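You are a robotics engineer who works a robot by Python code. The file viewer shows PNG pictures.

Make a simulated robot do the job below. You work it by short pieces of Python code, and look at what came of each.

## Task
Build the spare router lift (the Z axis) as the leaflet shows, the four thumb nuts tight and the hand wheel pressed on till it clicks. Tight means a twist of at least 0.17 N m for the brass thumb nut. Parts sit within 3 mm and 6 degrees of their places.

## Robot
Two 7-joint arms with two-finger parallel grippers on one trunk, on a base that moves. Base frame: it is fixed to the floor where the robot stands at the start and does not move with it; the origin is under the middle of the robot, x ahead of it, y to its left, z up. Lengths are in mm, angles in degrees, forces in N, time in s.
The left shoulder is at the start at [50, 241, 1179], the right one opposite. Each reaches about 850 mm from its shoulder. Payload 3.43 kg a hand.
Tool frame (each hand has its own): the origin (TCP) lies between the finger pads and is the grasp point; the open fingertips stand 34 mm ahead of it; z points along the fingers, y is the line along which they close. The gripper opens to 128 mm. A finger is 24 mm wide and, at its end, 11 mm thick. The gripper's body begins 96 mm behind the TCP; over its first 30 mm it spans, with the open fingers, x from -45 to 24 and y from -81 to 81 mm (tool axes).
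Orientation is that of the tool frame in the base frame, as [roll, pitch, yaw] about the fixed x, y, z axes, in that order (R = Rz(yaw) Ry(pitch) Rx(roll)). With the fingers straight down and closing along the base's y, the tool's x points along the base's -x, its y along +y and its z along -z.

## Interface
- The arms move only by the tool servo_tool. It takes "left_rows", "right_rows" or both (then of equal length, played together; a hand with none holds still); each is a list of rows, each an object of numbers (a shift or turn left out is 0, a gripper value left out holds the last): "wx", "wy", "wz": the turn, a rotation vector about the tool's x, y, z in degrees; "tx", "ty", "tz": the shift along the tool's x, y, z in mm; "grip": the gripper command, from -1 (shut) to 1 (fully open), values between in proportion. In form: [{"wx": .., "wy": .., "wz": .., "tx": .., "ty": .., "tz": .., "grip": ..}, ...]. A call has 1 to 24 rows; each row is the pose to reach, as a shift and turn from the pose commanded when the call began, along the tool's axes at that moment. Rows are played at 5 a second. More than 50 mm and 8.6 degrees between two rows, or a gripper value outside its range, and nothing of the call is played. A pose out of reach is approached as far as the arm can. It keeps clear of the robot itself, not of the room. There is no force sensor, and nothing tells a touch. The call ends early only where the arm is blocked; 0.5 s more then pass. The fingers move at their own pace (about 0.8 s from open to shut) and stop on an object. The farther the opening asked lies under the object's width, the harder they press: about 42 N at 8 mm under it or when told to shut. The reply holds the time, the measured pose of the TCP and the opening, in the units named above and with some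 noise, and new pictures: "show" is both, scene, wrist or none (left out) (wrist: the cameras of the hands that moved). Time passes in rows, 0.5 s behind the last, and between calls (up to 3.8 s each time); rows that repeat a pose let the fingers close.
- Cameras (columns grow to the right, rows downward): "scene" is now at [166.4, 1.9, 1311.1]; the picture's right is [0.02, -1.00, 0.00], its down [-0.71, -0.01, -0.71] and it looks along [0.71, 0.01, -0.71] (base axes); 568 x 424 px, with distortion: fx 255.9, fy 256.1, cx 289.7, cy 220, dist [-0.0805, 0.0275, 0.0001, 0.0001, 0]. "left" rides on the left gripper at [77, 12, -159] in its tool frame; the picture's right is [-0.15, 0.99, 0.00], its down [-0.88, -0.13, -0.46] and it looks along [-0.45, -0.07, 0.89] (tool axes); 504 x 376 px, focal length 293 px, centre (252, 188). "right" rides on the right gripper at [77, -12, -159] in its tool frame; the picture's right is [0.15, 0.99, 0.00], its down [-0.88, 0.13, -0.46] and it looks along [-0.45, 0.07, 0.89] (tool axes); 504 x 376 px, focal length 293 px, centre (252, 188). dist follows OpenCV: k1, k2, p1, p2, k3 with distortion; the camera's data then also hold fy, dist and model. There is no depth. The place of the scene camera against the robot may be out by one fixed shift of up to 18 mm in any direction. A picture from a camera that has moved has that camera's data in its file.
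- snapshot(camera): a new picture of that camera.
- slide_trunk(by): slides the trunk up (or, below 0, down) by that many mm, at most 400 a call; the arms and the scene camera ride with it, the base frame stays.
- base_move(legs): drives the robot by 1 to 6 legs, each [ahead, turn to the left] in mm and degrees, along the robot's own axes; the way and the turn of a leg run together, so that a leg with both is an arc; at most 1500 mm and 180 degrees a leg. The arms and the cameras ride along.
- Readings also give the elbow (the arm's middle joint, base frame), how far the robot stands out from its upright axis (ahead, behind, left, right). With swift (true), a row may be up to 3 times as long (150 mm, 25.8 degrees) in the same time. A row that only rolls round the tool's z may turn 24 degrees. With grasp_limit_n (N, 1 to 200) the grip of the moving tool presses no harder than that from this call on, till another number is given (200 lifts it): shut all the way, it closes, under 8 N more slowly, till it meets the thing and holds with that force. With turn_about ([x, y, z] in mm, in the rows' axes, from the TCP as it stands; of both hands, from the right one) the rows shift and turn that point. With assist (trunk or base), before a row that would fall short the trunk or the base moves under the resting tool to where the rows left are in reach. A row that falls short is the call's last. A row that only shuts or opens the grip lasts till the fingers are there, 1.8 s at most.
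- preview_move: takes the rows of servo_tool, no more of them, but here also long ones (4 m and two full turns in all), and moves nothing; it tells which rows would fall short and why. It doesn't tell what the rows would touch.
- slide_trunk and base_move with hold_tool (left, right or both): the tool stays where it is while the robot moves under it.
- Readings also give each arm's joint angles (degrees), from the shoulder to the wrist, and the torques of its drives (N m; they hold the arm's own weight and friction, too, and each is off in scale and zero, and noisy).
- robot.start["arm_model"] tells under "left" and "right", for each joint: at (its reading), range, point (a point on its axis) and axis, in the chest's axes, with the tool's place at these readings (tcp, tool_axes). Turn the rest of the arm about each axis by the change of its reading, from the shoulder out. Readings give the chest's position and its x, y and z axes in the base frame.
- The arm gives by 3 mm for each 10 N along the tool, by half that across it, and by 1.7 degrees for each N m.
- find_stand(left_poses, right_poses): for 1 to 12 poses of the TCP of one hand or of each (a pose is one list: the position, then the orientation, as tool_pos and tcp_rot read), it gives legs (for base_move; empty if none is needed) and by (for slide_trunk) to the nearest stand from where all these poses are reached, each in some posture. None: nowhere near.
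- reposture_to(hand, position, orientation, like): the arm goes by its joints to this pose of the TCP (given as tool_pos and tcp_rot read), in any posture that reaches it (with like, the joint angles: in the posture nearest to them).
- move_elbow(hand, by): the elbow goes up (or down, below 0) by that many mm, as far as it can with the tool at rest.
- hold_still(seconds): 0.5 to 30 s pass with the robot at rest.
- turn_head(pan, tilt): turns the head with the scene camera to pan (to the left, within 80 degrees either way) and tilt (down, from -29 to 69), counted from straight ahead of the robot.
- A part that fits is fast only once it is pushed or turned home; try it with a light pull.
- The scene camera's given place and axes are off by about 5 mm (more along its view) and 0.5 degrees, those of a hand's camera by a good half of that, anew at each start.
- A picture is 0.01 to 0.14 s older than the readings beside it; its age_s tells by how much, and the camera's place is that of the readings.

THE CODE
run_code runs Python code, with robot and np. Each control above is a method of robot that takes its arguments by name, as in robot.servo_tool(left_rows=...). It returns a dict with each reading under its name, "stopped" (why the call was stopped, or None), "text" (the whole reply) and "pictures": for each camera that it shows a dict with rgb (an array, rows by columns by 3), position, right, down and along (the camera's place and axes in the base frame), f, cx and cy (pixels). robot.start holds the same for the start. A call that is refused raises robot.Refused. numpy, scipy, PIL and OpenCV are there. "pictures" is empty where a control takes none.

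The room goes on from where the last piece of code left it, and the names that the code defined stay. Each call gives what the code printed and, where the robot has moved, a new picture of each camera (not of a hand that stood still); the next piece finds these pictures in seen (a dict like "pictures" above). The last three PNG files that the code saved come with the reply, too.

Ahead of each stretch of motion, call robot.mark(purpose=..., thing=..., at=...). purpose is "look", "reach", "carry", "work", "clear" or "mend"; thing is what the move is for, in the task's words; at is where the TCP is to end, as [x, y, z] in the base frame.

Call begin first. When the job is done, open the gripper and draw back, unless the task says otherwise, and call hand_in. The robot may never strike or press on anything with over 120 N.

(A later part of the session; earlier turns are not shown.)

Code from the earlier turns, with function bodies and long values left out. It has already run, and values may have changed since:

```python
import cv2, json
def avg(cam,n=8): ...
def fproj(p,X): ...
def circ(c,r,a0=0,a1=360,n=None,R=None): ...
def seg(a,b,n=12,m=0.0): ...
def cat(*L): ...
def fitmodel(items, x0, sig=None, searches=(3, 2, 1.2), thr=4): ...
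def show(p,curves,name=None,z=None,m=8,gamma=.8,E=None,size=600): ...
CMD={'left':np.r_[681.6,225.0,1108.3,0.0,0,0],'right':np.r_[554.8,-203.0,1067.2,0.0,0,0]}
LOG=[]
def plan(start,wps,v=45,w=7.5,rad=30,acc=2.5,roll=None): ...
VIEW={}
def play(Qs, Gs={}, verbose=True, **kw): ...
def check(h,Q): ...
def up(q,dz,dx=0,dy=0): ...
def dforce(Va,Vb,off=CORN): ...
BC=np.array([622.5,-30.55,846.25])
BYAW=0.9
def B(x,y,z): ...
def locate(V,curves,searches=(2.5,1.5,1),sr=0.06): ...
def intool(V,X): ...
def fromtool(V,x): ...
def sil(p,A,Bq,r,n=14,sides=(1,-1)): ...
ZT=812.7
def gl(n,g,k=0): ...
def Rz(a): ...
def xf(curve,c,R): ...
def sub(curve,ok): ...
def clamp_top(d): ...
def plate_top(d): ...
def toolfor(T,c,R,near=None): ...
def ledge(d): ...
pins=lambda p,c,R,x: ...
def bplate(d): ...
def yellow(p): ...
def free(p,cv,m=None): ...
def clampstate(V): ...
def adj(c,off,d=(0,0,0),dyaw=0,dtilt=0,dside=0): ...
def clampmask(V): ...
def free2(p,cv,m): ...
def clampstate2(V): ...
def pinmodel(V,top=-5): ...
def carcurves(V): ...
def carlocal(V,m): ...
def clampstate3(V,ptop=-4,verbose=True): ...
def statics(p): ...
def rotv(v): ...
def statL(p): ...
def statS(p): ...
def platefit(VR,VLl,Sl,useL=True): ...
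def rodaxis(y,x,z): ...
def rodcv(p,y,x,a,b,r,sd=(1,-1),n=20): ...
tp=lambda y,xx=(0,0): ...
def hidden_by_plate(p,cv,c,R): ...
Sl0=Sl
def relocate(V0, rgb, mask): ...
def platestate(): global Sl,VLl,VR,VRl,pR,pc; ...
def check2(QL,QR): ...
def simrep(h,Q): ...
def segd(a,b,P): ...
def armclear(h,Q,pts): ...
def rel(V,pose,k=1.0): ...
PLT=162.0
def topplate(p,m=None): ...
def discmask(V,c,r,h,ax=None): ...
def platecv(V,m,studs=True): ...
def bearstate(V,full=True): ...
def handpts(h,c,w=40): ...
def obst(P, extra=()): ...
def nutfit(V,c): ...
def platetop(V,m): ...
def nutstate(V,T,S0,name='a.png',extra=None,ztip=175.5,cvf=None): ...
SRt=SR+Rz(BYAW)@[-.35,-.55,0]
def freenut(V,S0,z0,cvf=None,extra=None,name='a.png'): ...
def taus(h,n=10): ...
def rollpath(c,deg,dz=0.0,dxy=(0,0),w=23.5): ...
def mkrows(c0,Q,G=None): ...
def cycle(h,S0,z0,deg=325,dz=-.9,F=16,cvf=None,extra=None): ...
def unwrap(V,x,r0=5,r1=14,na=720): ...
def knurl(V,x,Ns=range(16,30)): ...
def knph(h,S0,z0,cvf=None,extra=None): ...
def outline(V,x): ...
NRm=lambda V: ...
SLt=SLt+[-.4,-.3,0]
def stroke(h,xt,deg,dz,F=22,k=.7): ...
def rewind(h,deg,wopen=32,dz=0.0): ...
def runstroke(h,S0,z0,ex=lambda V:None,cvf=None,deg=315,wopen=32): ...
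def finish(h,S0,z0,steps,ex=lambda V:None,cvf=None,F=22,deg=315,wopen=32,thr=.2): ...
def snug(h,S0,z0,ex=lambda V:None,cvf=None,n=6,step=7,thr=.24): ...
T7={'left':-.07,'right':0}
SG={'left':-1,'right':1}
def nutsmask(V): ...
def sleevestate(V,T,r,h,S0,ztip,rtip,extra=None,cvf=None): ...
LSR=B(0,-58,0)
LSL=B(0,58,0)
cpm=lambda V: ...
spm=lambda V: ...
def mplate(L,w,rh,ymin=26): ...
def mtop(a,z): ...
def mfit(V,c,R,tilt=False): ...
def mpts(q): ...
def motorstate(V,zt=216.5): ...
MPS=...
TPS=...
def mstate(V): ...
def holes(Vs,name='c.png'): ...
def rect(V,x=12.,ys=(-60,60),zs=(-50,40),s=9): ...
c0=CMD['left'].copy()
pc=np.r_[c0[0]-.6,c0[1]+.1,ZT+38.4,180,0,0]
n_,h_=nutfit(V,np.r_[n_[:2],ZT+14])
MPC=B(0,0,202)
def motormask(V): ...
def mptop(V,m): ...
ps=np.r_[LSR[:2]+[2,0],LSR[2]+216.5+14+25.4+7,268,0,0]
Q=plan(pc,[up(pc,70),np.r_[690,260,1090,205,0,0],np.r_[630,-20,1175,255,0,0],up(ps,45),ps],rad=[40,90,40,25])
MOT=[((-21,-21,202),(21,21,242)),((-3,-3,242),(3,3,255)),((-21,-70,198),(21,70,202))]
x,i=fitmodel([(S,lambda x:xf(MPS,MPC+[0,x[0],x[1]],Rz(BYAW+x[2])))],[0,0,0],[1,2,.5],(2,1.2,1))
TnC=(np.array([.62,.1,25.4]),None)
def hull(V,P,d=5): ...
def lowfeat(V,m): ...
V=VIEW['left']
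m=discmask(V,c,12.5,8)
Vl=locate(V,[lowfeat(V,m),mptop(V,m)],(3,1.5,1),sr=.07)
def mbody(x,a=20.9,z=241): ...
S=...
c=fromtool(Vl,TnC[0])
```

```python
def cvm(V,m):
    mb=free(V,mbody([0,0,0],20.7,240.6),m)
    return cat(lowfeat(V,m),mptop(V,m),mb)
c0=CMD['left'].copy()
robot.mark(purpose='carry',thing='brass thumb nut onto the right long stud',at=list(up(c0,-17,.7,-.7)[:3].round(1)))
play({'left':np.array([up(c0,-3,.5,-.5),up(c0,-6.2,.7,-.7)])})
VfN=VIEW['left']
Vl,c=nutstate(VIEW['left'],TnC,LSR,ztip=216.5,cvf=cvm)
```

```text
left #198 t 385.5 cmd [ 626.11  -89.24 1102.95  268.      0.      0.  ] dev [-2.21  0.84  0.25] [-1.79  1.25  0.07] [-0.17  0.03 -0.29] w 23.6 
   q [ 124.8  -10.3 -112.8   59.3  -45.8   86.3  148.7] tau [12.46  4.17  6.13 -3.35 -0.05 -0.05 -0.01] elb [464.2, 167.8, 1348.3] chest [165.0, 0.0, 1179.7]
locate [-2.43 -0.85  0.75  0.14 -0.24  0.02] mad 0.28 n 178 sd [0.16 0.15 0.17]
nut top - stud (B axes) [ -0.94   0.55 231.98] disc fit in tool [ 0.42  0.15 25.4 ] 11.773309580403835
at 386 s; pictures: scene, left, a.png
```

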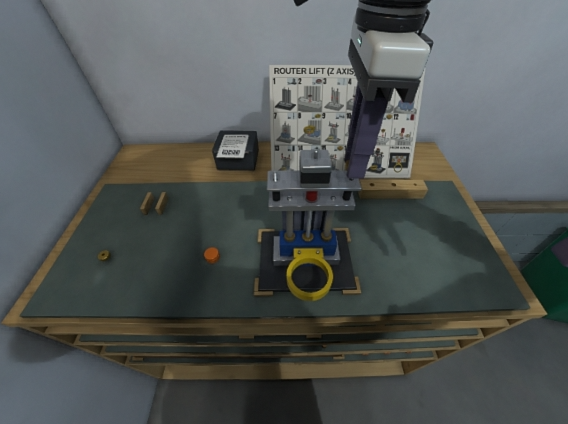

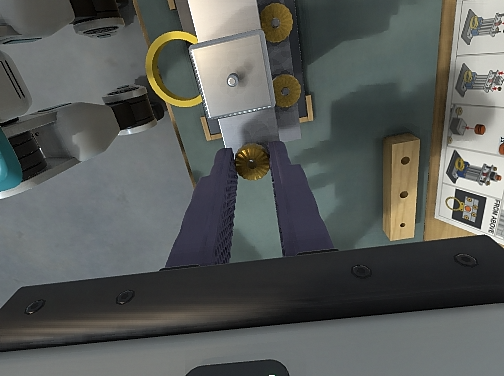

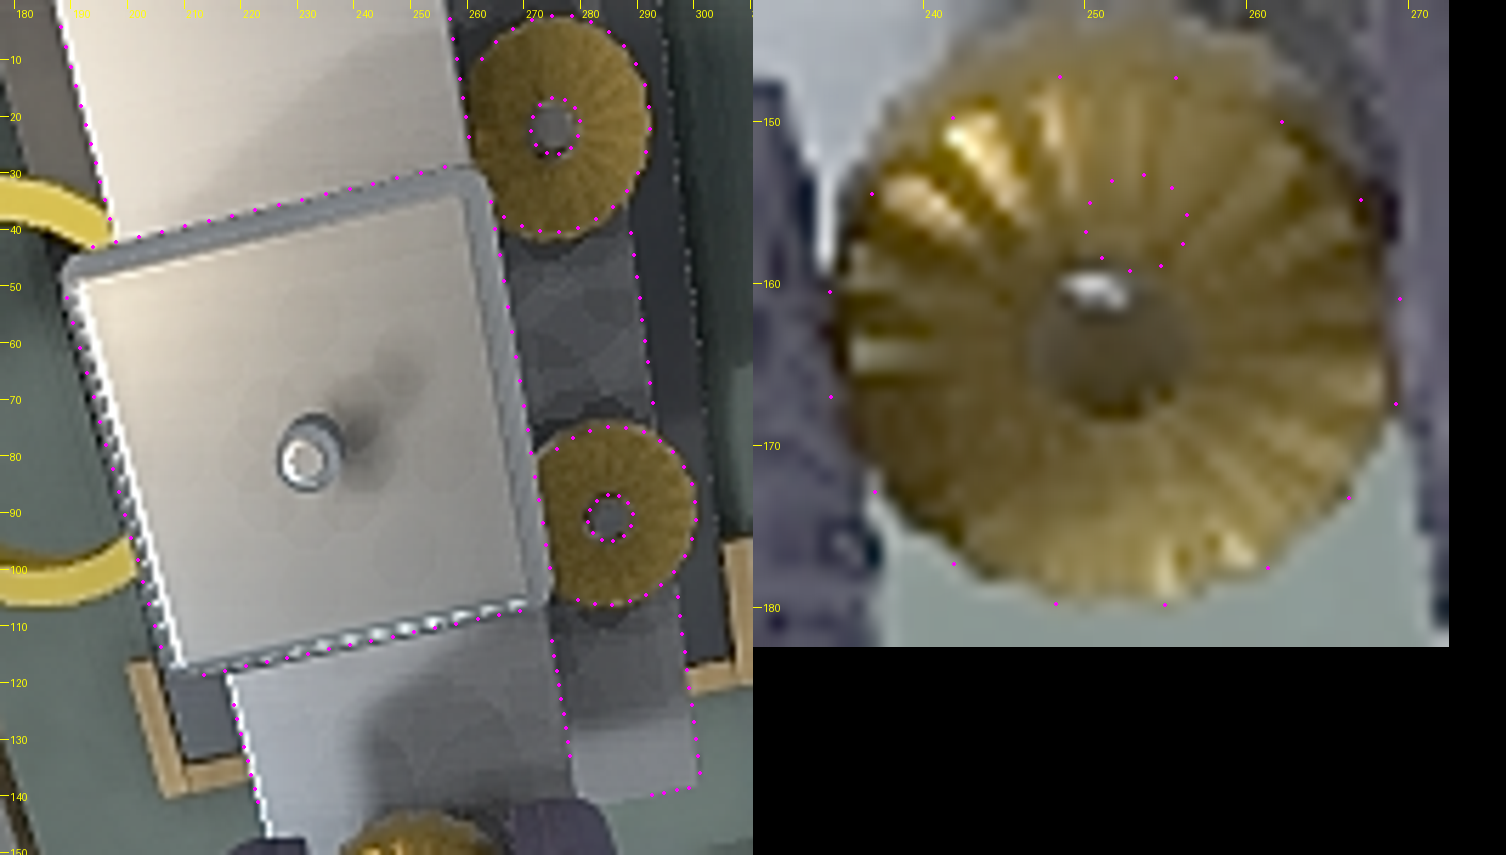

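```python
Vs=[]
for V in LOG[-2:]:
    m=discmask(V,fromtool(V,TnC[0]),12.5,8)
    Vl=locate(V,[lowfeat(V,m),mptop(V,m)],(3,1.5,1),sr=.07);Vs.append(Vl)
    print((fromtool(Vl,TnC[0])-LSR)@Rz(BYAW))
    Vl2=locate(V,[lowfeat(V,m)],(3,1.5,1),sr=.07)
    print('  low only',(fromtool(Vl2,TnC[0])-LSR)@Rz(BYAW))
x,i=fitmodel([(Vl,lambda x:mbody(x,x[2],x[3])) for Vl in Vs],[0,0,20.9,241],[1,1,.3,1],(2,1.2,.8));print(x,i['mad'],i['sd'])
MB=x.copy()
x2,i=fitmodel([(Vl,lambda x:circ(B(*x[:3]),x[3],n=24)) for Vl in Vs],[0,0,253,3],[1,1,1,.3],(2,1.2,.8));print(x2,i['mad'],i['sd'])
show(Vs[1],[mbody(x,x[2],x[3]),circ(B(*x2[:3]),x2[3],n=12)],'b.png',size=900,m=10)
```

```text
locate [-1.   -0.04  1.74  0.01  0.02  0.05] mad 0.22 n 125 sd [0.25 0.3  0.22]
[ -0.73   0.71 238.65]
locate [-1.17  0.03  1.87  0.01 -0.    0.05] mad 0.24 n 88 sd [0.31 0.3  0.34]
  low only [ -0.82   0.76 238.78]
locate [-1.43 -0.12  1.32  0.01 -0.01  0.01] mad 0.23 n 122 sd [0.25 0.29 0.21]
[ -0.68   0.87 232.77]
locate [-1.31 -0.04  0.74 -0.02 -0.    0.01] mad 0.27 n 86 sd [0.3  0.3  0.34]
  low only [ -0.58   0.87 232.23]
[  0.03  -0.13  21.03 241.3 ] 0.48 [0.08 0.09 0.11 0.83]
[  0.43  -0.22 252.94   2.69] 0.25 [0.09 0.11 0.99 0.03]
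at 386 s; pictures: b.png
```

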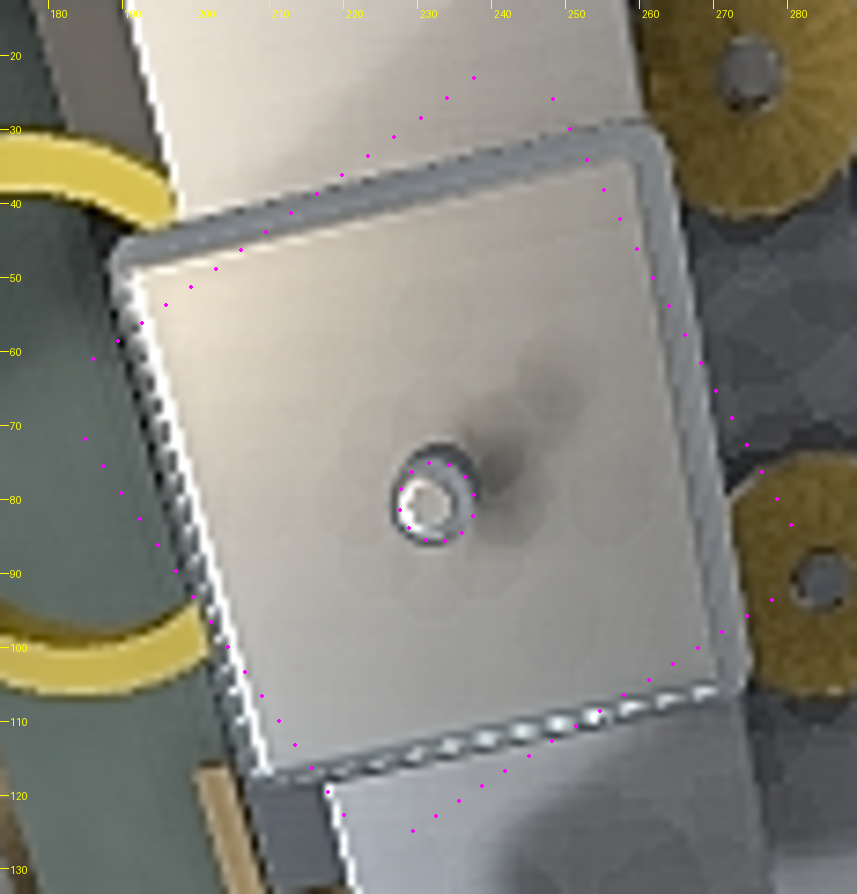

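```python
x,i=fitmodel([(Vl,lambda x:mbody(x,x[3],x[4])) for Vl in Vs],[0,0,0,20.9,241],[1,1,.5,.3,1],(2,1.2,.8));print(x,i['mad'],i['sd'])
MB=x.copy()
def cvm(V,m): return cat(lowfeat(V,m),mptop(V,m))
c0=CMD['left'].copy()
play({'left':np.array([up(c0,-.6,.4,-.5),up(c0,-1.2,.65,-.85)])})
VfN=VIEW['left']
Vl,c=nutstate(VIEW['left'],TnC,LSR,ztip=216.5,cvf=cvm)
```

```text
[  0.38   0.31   0.58  20.79 240.88] 0.18 [0.08 0.09 0.1  0.11 0.92]
left #199 t 386.1 cmd [ 626.76  -90.09 1101.75  268.      0.      0.  ] dev [-2.46  0.79  0.75] [-2.36  2.34  0.44] [-0.19 -0.08 -0.36] w 23.6 
   q [ 124.5  -10.6 -112.8   58.7  -45.8   86.4  148.5] tau [12.54  3.66  6.22 -3.57 -0.14  0.02 -0.05] elb [469.1, 165.7, 1346.9] chest [165.0, 0.0, 1179.7]
locate [-0.61 -0.64  1.06  0.01  0.01  0.03] mad 0.24 n 123 sd [0.24 0.29 0.22]
nut top - stud (B axes) [  0.31   0.04 231.75] disc fit in tool [ 0.42  0.15 25.4 ] 11.77210366142743
at 386 s; pictures: scene, a.png
```

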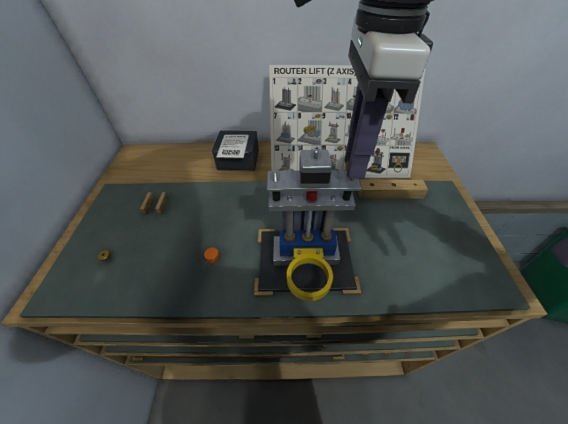

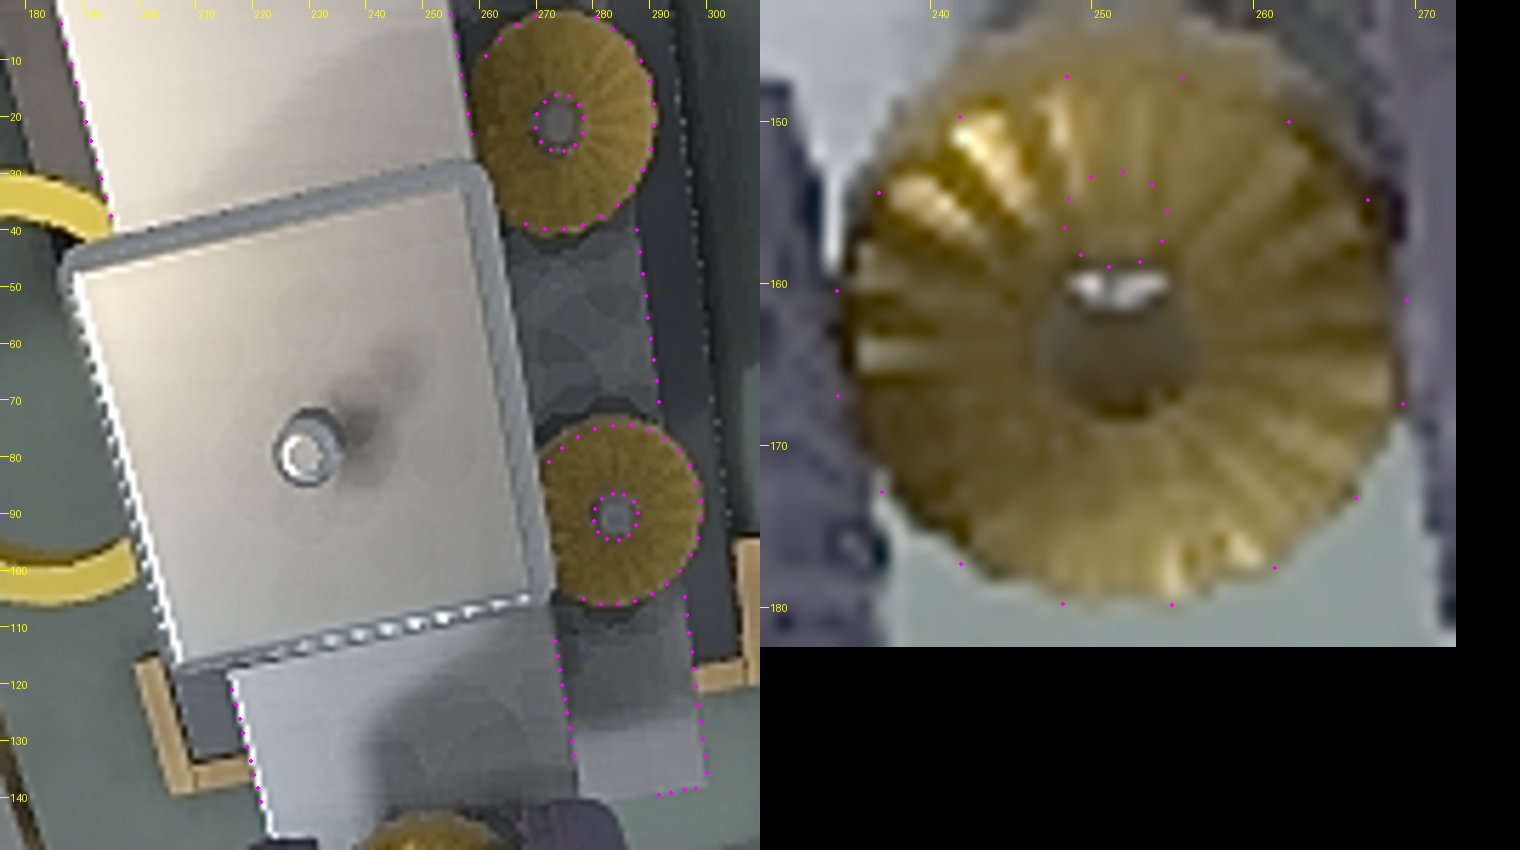

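```python
c0=CMD['left'].copy()
play({'left':np.array([up(c0,-1.5,-.1),up(c0,-3.5,-.1),up(c0,-6,-.1)])})
print(dforce(VfN,VIEW['left'],TnC[0]))
Vl,c=nutstate(VIEW['left'],TnC,LSR,ztip=216.5,cvf=cvm)
```

```text
left #200 t 387.1 cmd [ 626.66  -90.09 1095.75  268.      0.      0.  ] dev [-2.26 -0.01  0.15] [-2.02  1.09 -1.1 ] [-0.22 -0.09 -0.31] w 23.6 
   q [ 124.1  -10.5 -113.1   59.4  -46.1   85.6  148.8] tau [12.5   4.05  5.95 -3.19 -0.11 -0.06  0.01] elb [468.9, 163.6, 1341.4] chest [165.0, 0.1, 1179.7]
(array([-0.08,  0.2 ,  0.71]), array([0.63]))
locate [-0.76  0.15  1.88 -0.01  0.01  0.03] mad 0.25 n 113 sd [0.24 0.28 0.23]
nut top - stud (B axes) [  0.35  -0.25 225.53] disc fit in tool [ 0.38  0.13 25.4 ] 11.747008172094473
at 387 s; pictures: scene, left, a.png
```

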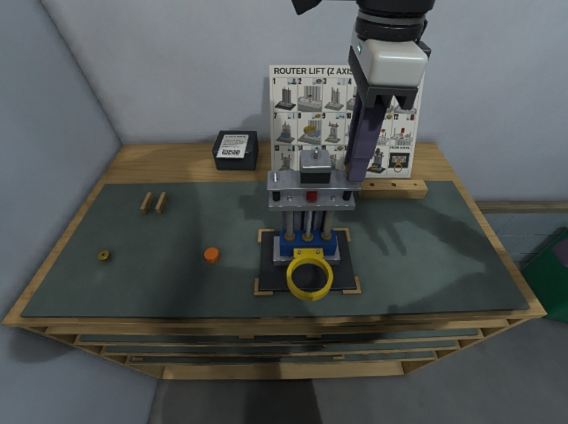

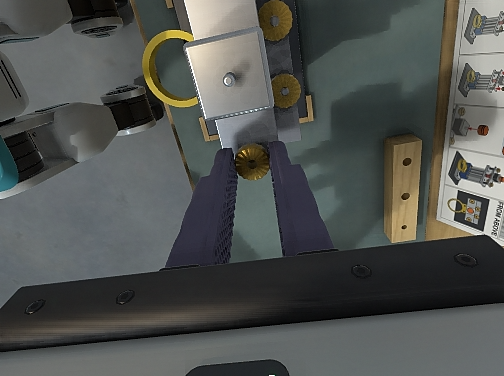

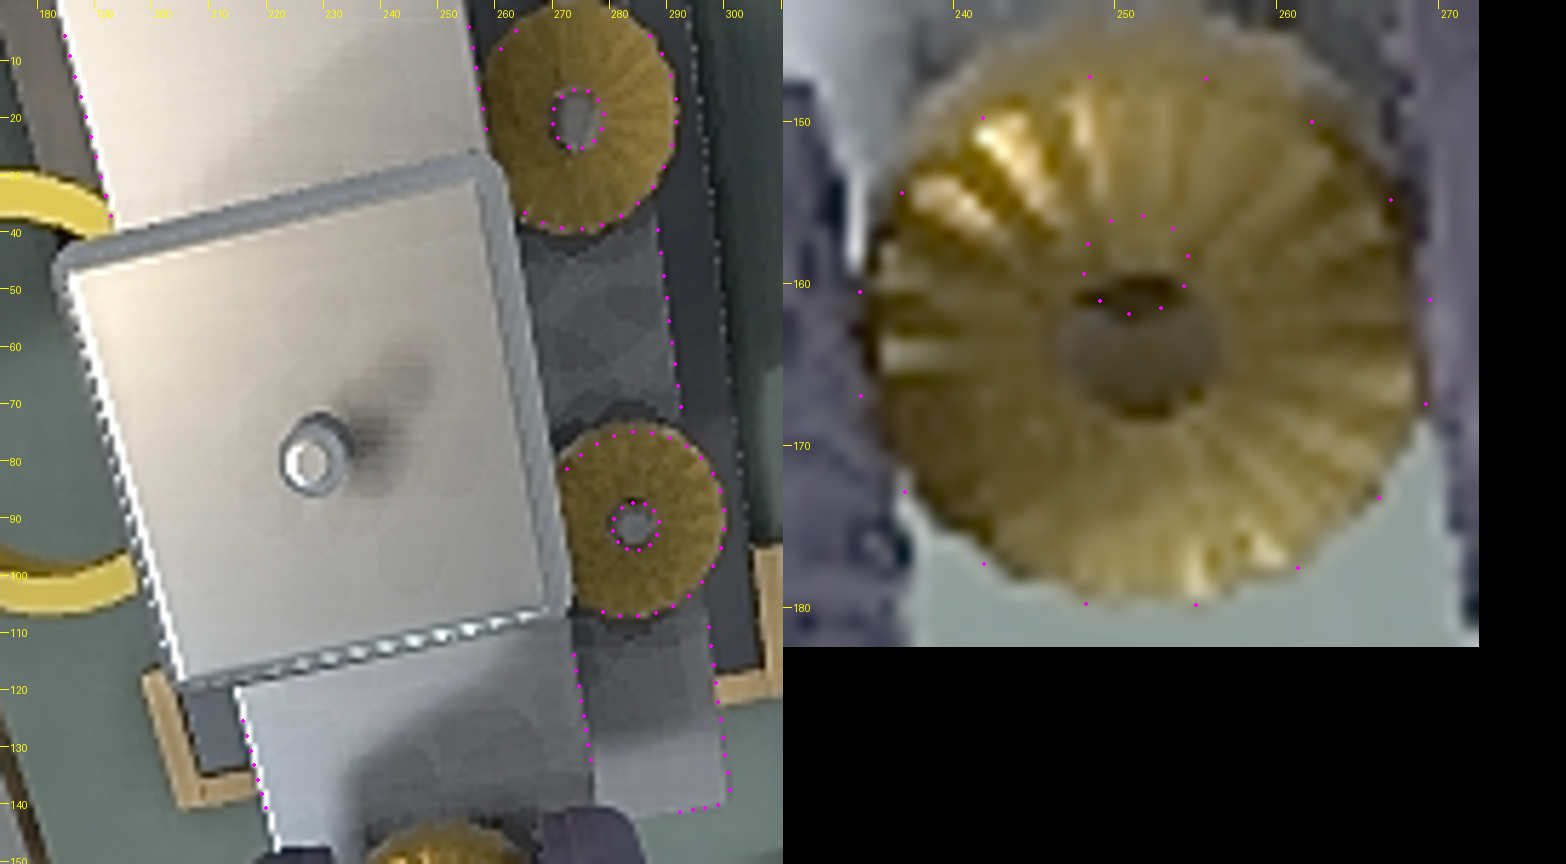

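```python
c0=CMD['left'].copy()
play({'left':np.array([up(c0,-1.8,-.1,.1),up(c0,-3.8,-.15,.1),up(c0,-5.8,-.15,.1)])})
print(dforce(VfN,VIEW['left'],TnC[0]))
Vl,c=nutstate(VIEW['left'],TnC,LSR,ztip=216.5,cvf=cvm)
Q=rollpath(CMD['left'],-315,-.9);simrep('left',Q);print(check('left',Q))
print([round(obst(handpts('left',c,24)[:],MOT)) for c in Q])
```

```text
left #201 t 387.9 cmd [ 626.51  -89.99 1089.95  268.      0.      0.  ] dev [-1.71  0.29  1.85] [-1.96  1.85  2.27] [-0.26 -0.05 -0.25] w 23.6 
   q [ 123.9  -10.4 -113.3   60.   -46.4   85.   149.1] tau [10.45  3.89  4.96 -3.09 -0.23 -0.38  0.01] elb [468.8, 165.4, 1342.3] chest [164.6, 0.3, 1179.7]
(array([-1.23,  0.93,  4.88]), array([4.2]))
locate [-1.26 -0.07  1.41 -0.03  0.04  0.08] mad 0.18 n 111 sd [0.24 0.28 0.21]
nut top - stud (B axes) [ -0.     0.07 221.82] disc fit in tool [ 0.62  0.1  25.4 ] 11.806123836563716
left q end [ 107.   -8.  -85.   60.  -77.  100. -158.] qmin [ 107.  -10. -112.   60.  -77.   86. -158.] qmax [123.  -8. -85.  60. -48. 100. 139.] err 0.0 elbow end [ 505.  179. 1267.] max|y| 179.0
True
[8, 8, 3, 3, 3, 4, 7, 7, 7, 7, 3, 3, 3, 4, 7]
at 388 s; pictures: scene, left, a.png
```

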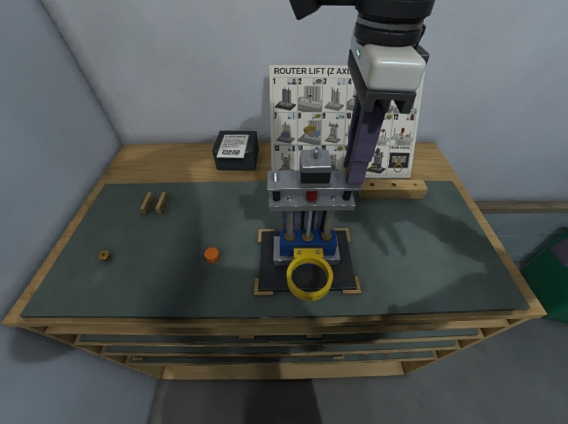

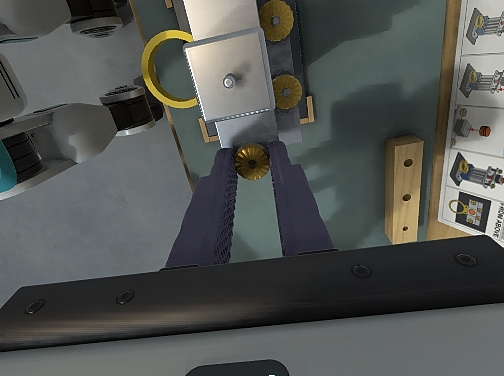

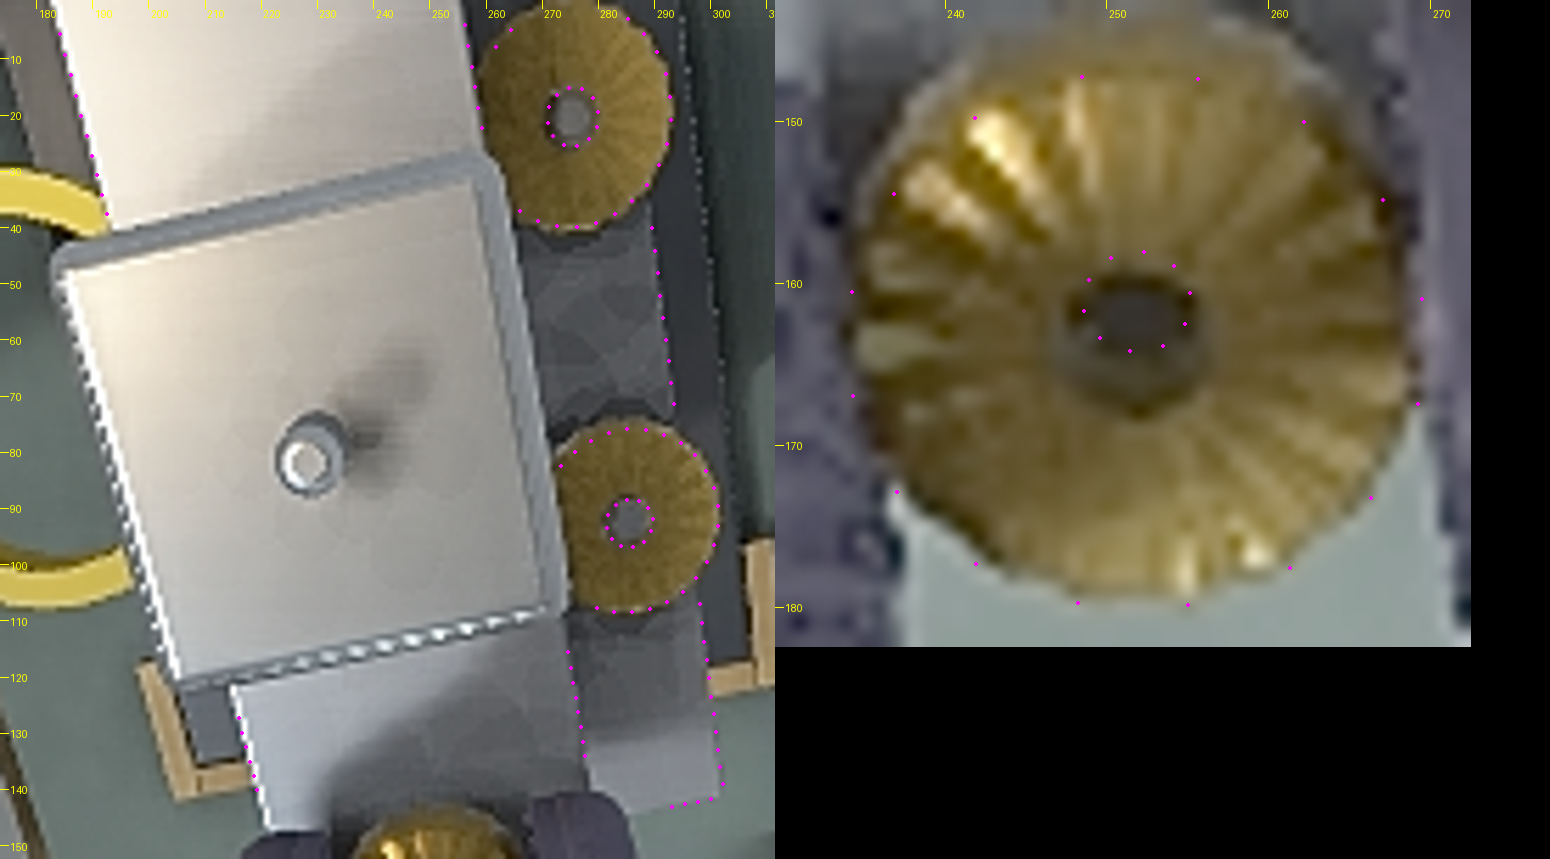

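```python
robot.mark(purpose='work',thing='brass thumb nut on the right long stud',at=list(up(CMD['left'],-4)[:3].round(1)))
Q=rollpath(CMD['left'],-315,-.3)
play({'left':Q})
Vl,x,ph=knph('left',LSR,221,cvm)
print(intool(Vl,x))
```

```text
left #202 t 391.3 cmd [ 626.51  -89.99 1089.65  -47.      0.      0.  ] dev [-1.21  0.89  1.25] [-0.67  0.62  2.09] [-0.24  0.28 -0.06] w 23.6 
   q [ 105.9   -7.4  -83.9   60.7  -78.   100.9 -157.1] tau [12.    1.11  8.04 -0.76  0.11 -0.57 -0.07] elb [506.3, 180.5, 1266.4] chest [164.8, 0.4, 1179.7]
   z 219.92 phase 10.4 tau7 -0.07 lag -0.24 w 23.6
[ 0.47  0.17 25.73]
at 391 s; pictures: scene, left, c.png
```

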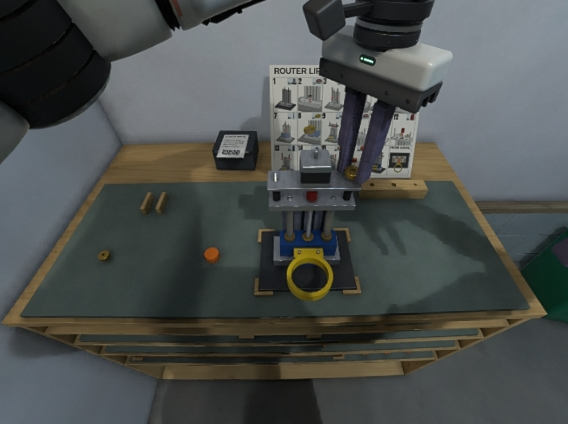

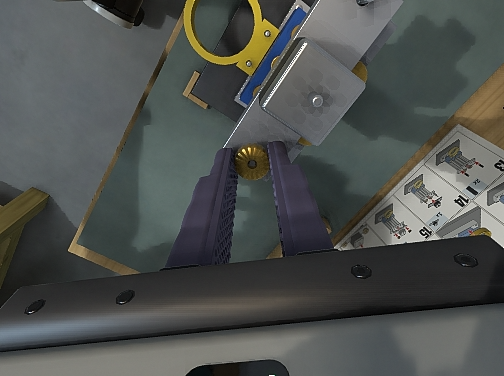

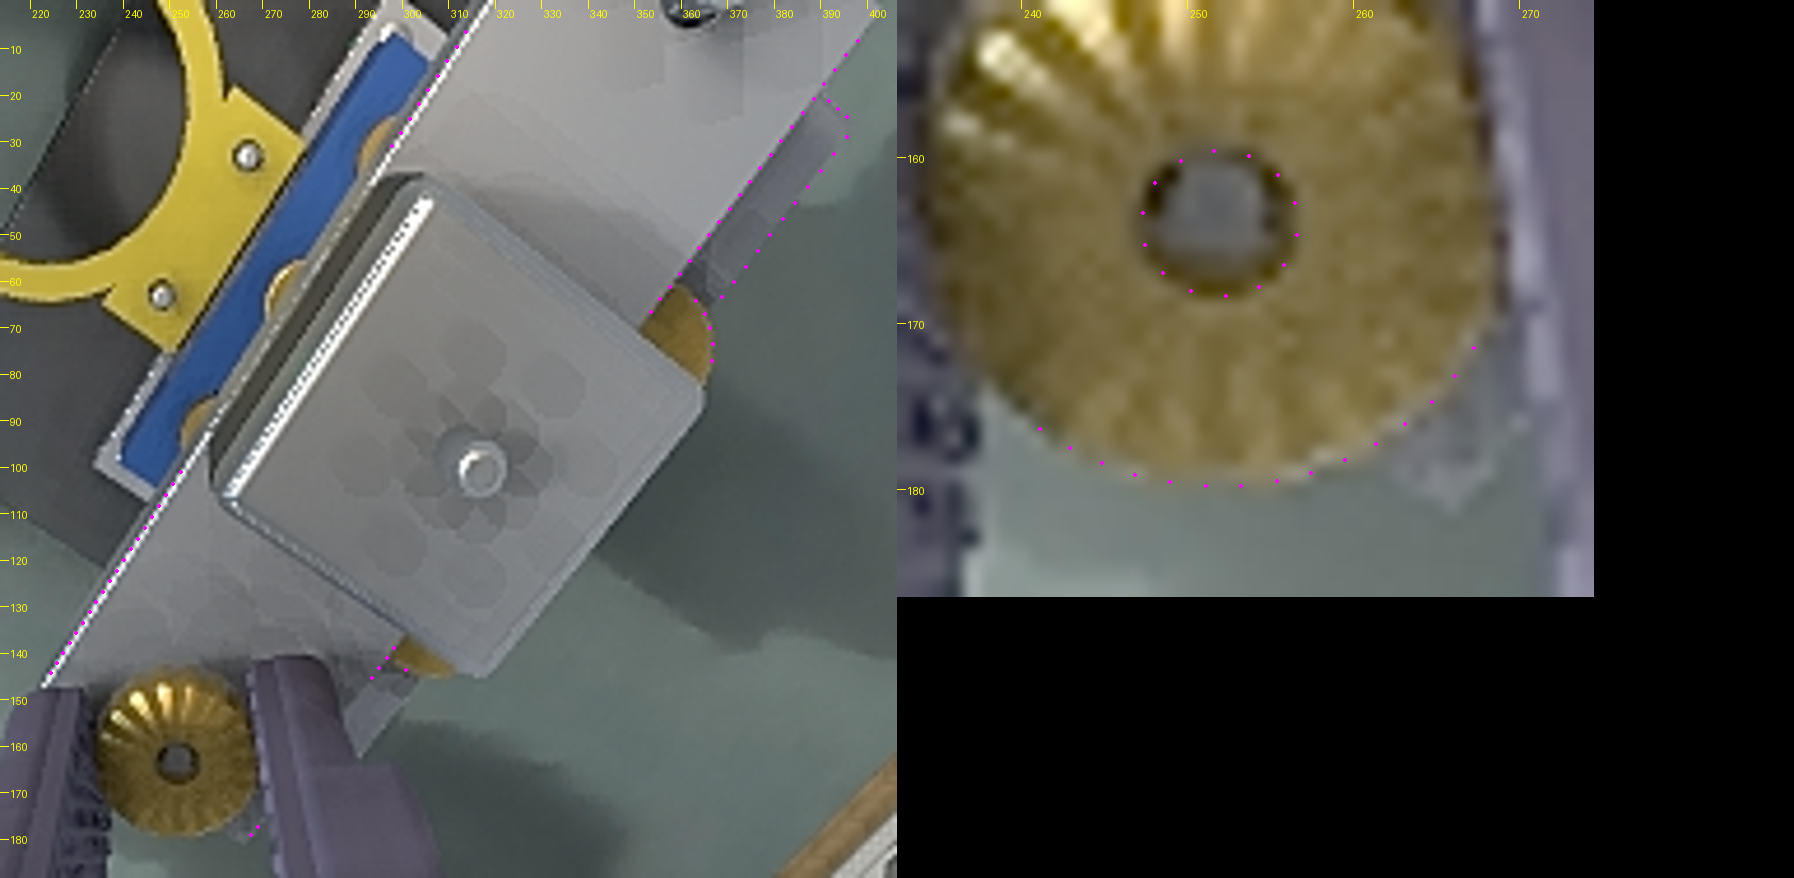

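```python
z=220.3
for k in range(2):
    z_,ph=runstroke('left',LSR,z,cvf=cvm);z-=.875
print(CMD['left'],dforce(LOG[202],VIEW['left'],TnC[0]))
```

```text
z 221.25 phase 6.3 tau7 -0.1 lag 0.11 w 32.4
   in tool [ 1.08 -0.3  23.6 ] q7 150.2 elb [471.7, 171.2, 1337.1]
   z 219.45 phase 14.0 tau7 -0.12 lag -0.01 w 23.1
   z 219.71 phase 11.8 tau7 -0.02 lag 0.19 w 32.6
   in tool [ 0.11  0.11 24.92] q7 150.8 elb [472.1, 169.0, 1337.5]
   z 218.22 phase 17.9 tau7 -0.12 lag -0.01 w 23.5
[ 626.22  -89.23 1088.8   -47.      0.      0.  ] (array([-0.09, -2.2 , -3.15]), array([-2.62]))
at 408 s; pictures: scene, c.png
```

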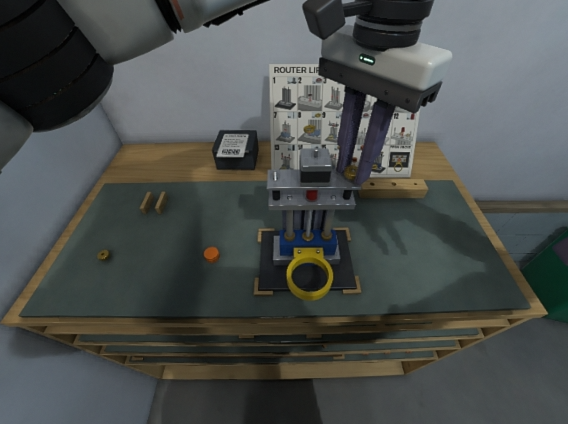

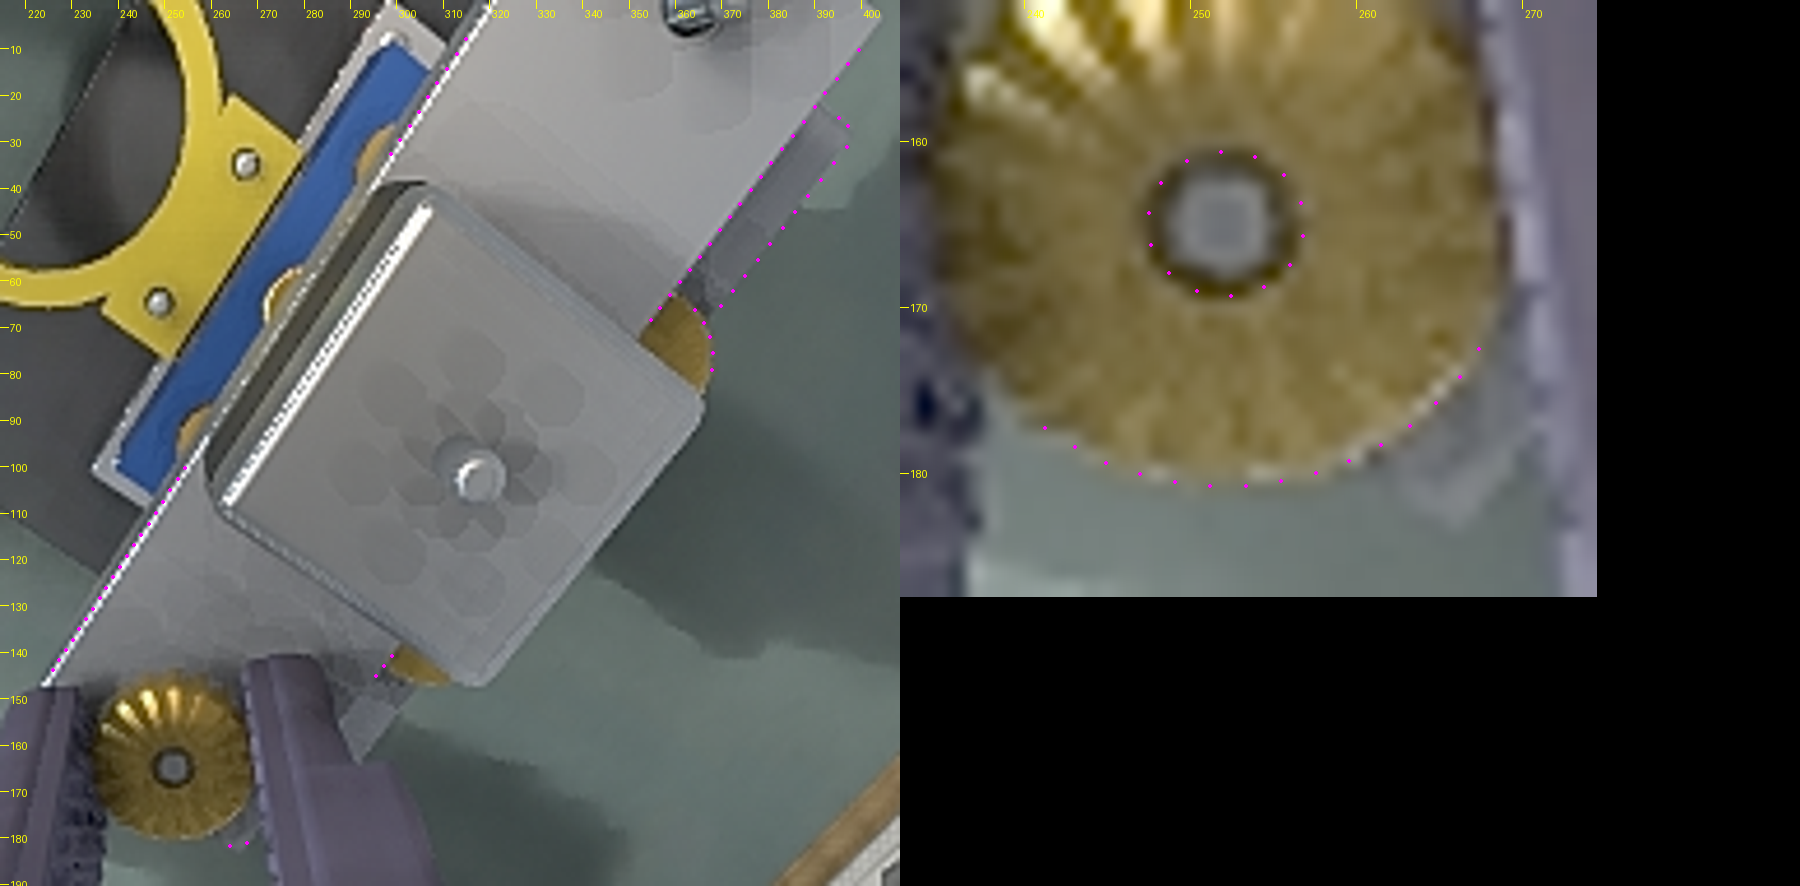

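```python
def tq(h): return SG[h]*(VIEW[h]['tau'][6]-T7[h])
def finish(h,S0,z0,steps,ex=lambda V:None,cvf=None,F=22,deg=315,wopen=32,thr=.2):
    rewind(h,deg,wopen);Vl,x,ph=knph(h,S0,z0,cvf,ex(VIEW[h]));xt=intool(Vl,x);print('   in tool',xt)
    for k,dg in enumerate(steps):
        if k==0: stroke(h,xt,dg,-dg/450,F)
        else: play({h:rollpath(CMD[h],-dg,-dg/450)},verbose=False)
        w0=VIEW[h]['w'];print(CMD[h][3],end='');Vl,x,ph=knph(h,S0,z0,cvf,ex(VIEW[h]))
        if k==0: wref=w0
        if tq(h)>thr or abs(w0-wref)>.7: return True
    return False
def snug(h,S0,z0,ex=lambda V:None,cvf=None,n=6,step=7,thr=.24):
    for k in range(n):
        c=CMD[h];play({h:np.array([c+[0,0,0,-step/2,0,0],c+[0,0,0,-step,0,0]])},verbose=False)
        print(CMD[h][3],end='');Vl,x,ph=knph(h,S0,z0,cvf,ex(VIEW[h]))
        if tq(h)>thr: return True
    return False
z_,ph=runstroke('left',LSR,218.6,cvf=cvm)
print(CMD['left'])
```

```text
z 218.89 phase 15.8 tau7 -0.13 lag -0.0 w 32.3
   in tool [-0.44  0.33 25.74] q7 150.6 elb [474.5, 171.5, 1334.8]
   z 217.92 phase 4.0 tau7 -0.04 lag 0.05 w 23.2
[ 626.22  -89.23 1087.93  -47.      0.      0.  ]
at 416 s; pictures: scene, c.png
```

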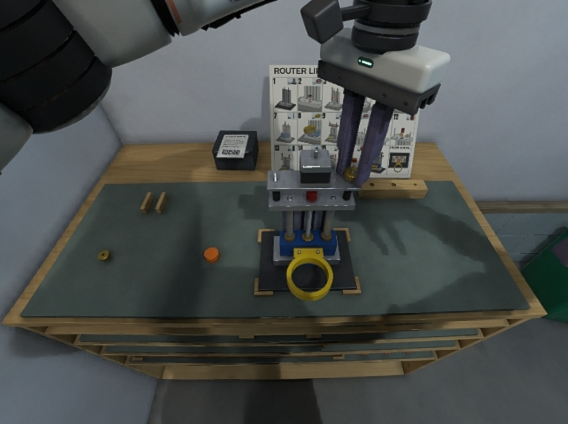

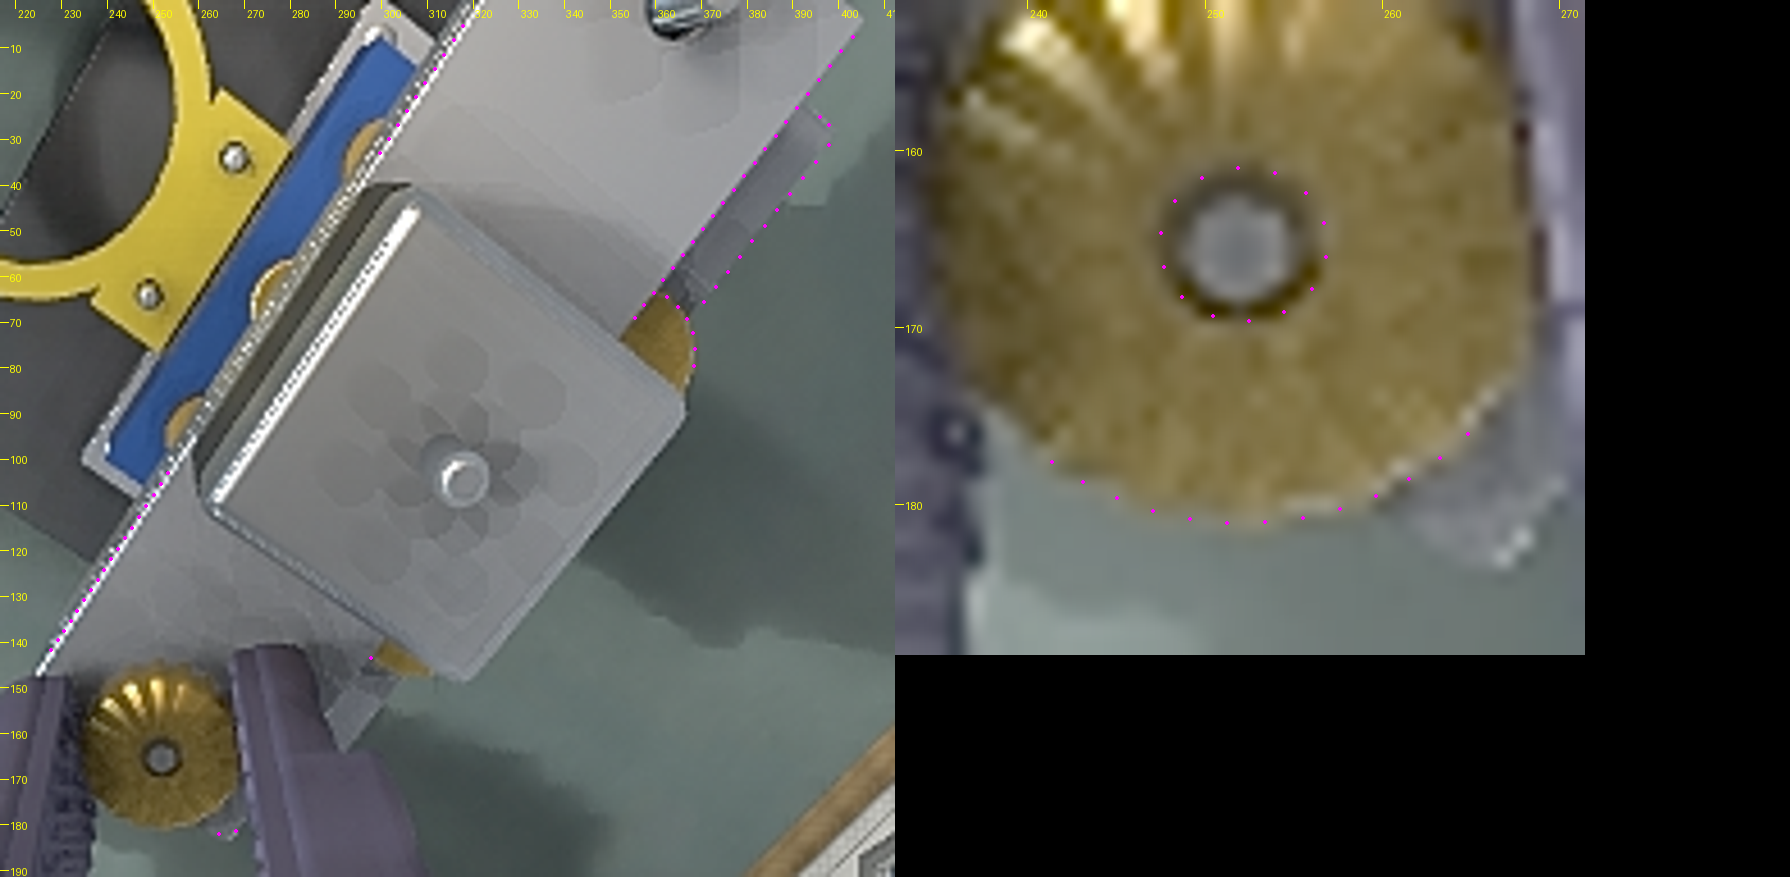

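```python
z_,ph=runstroke('left',LSR,217.7,cvf=cvm)
print(CMD['left'])
```

```text
z 217.7 phase 17.9 tau7 0.02 lag 0.35 w 32.2
   in tool [-0.12 -0.07 25.2 ] q7 151.4 elb [473.4, 171.7, 1333.8]
   z 215.46 phase 1.5 tau7 -0.12 lag -0.15 w 23.3
[ 626.22  -89.23 1087.05  -47.      0.      0.  ]
at 425 s; pictures: scene, c.png
```

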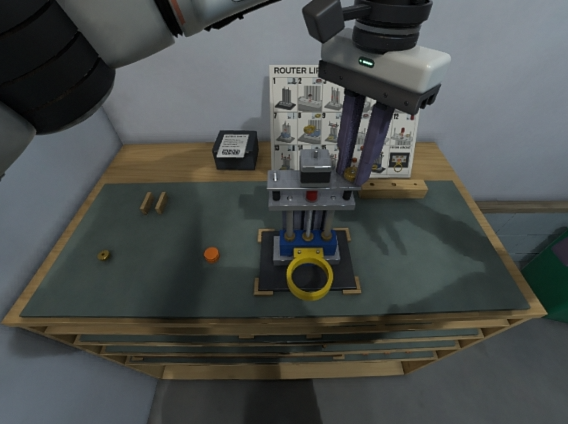

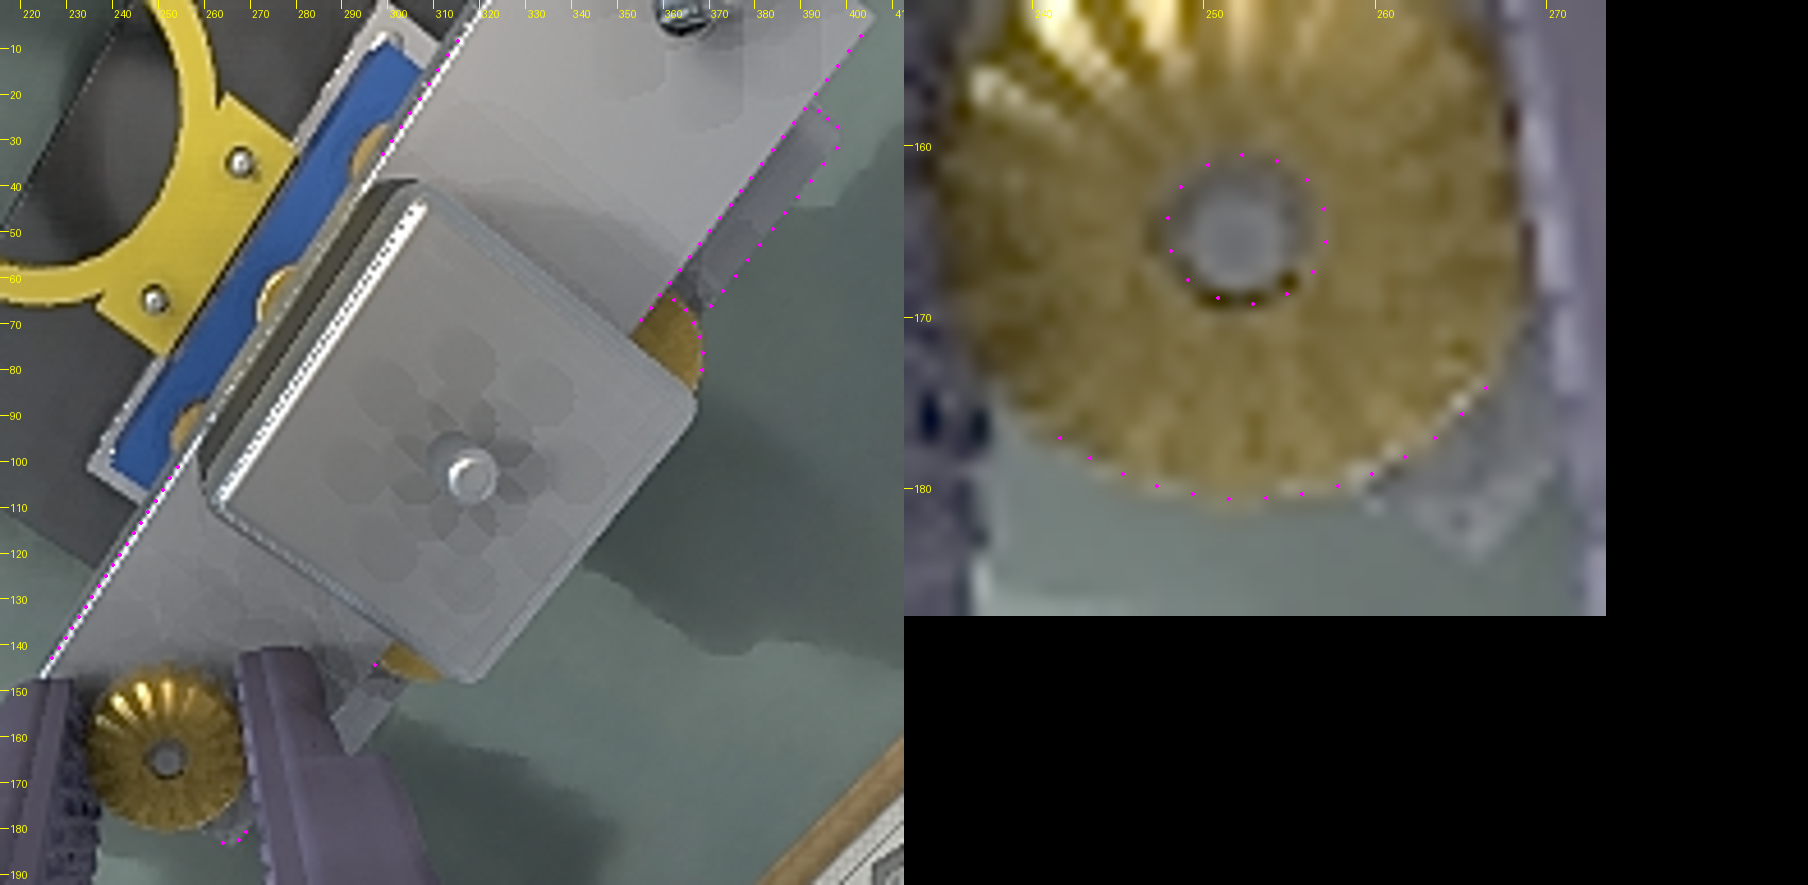

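```python
r=finish('left',LSR,216.6,[100,47,47,47,47],cvf=cvm);print(r,CMD['left'],VIEW['left']['q'])
```

```text
z 217.58 phase 15.6 tau7 -0.04 lag 0.21 w 32.5
   in tool [-0.03 -0.16 24.95]
168.0   z 215.98 phase 7.7 tau7 0.03 lag -0.5 w 22.4
121.0   z 217.04 phase 4.2 tau7 0.1 lag -0.5 w 22.4
74.0   z 215.2 phase 4.5 tau7 0.01 lag -0.31 w 22.0
27.0   z 216.02 phase 17.3 tau7 -0.05 lag -0.04 w 21.9
-20.0   z 217.22 phase 14.7 tau7 -0.37 lag 0.28 w 21.9
True [ 626.22  -89.23 1086.41  -20.      0.      0.  ] [ 105.3   -7.   -83.6   61.3  -78.4  100.9 -129.4]
at 437 s; pictures: scene, left, c.png
```

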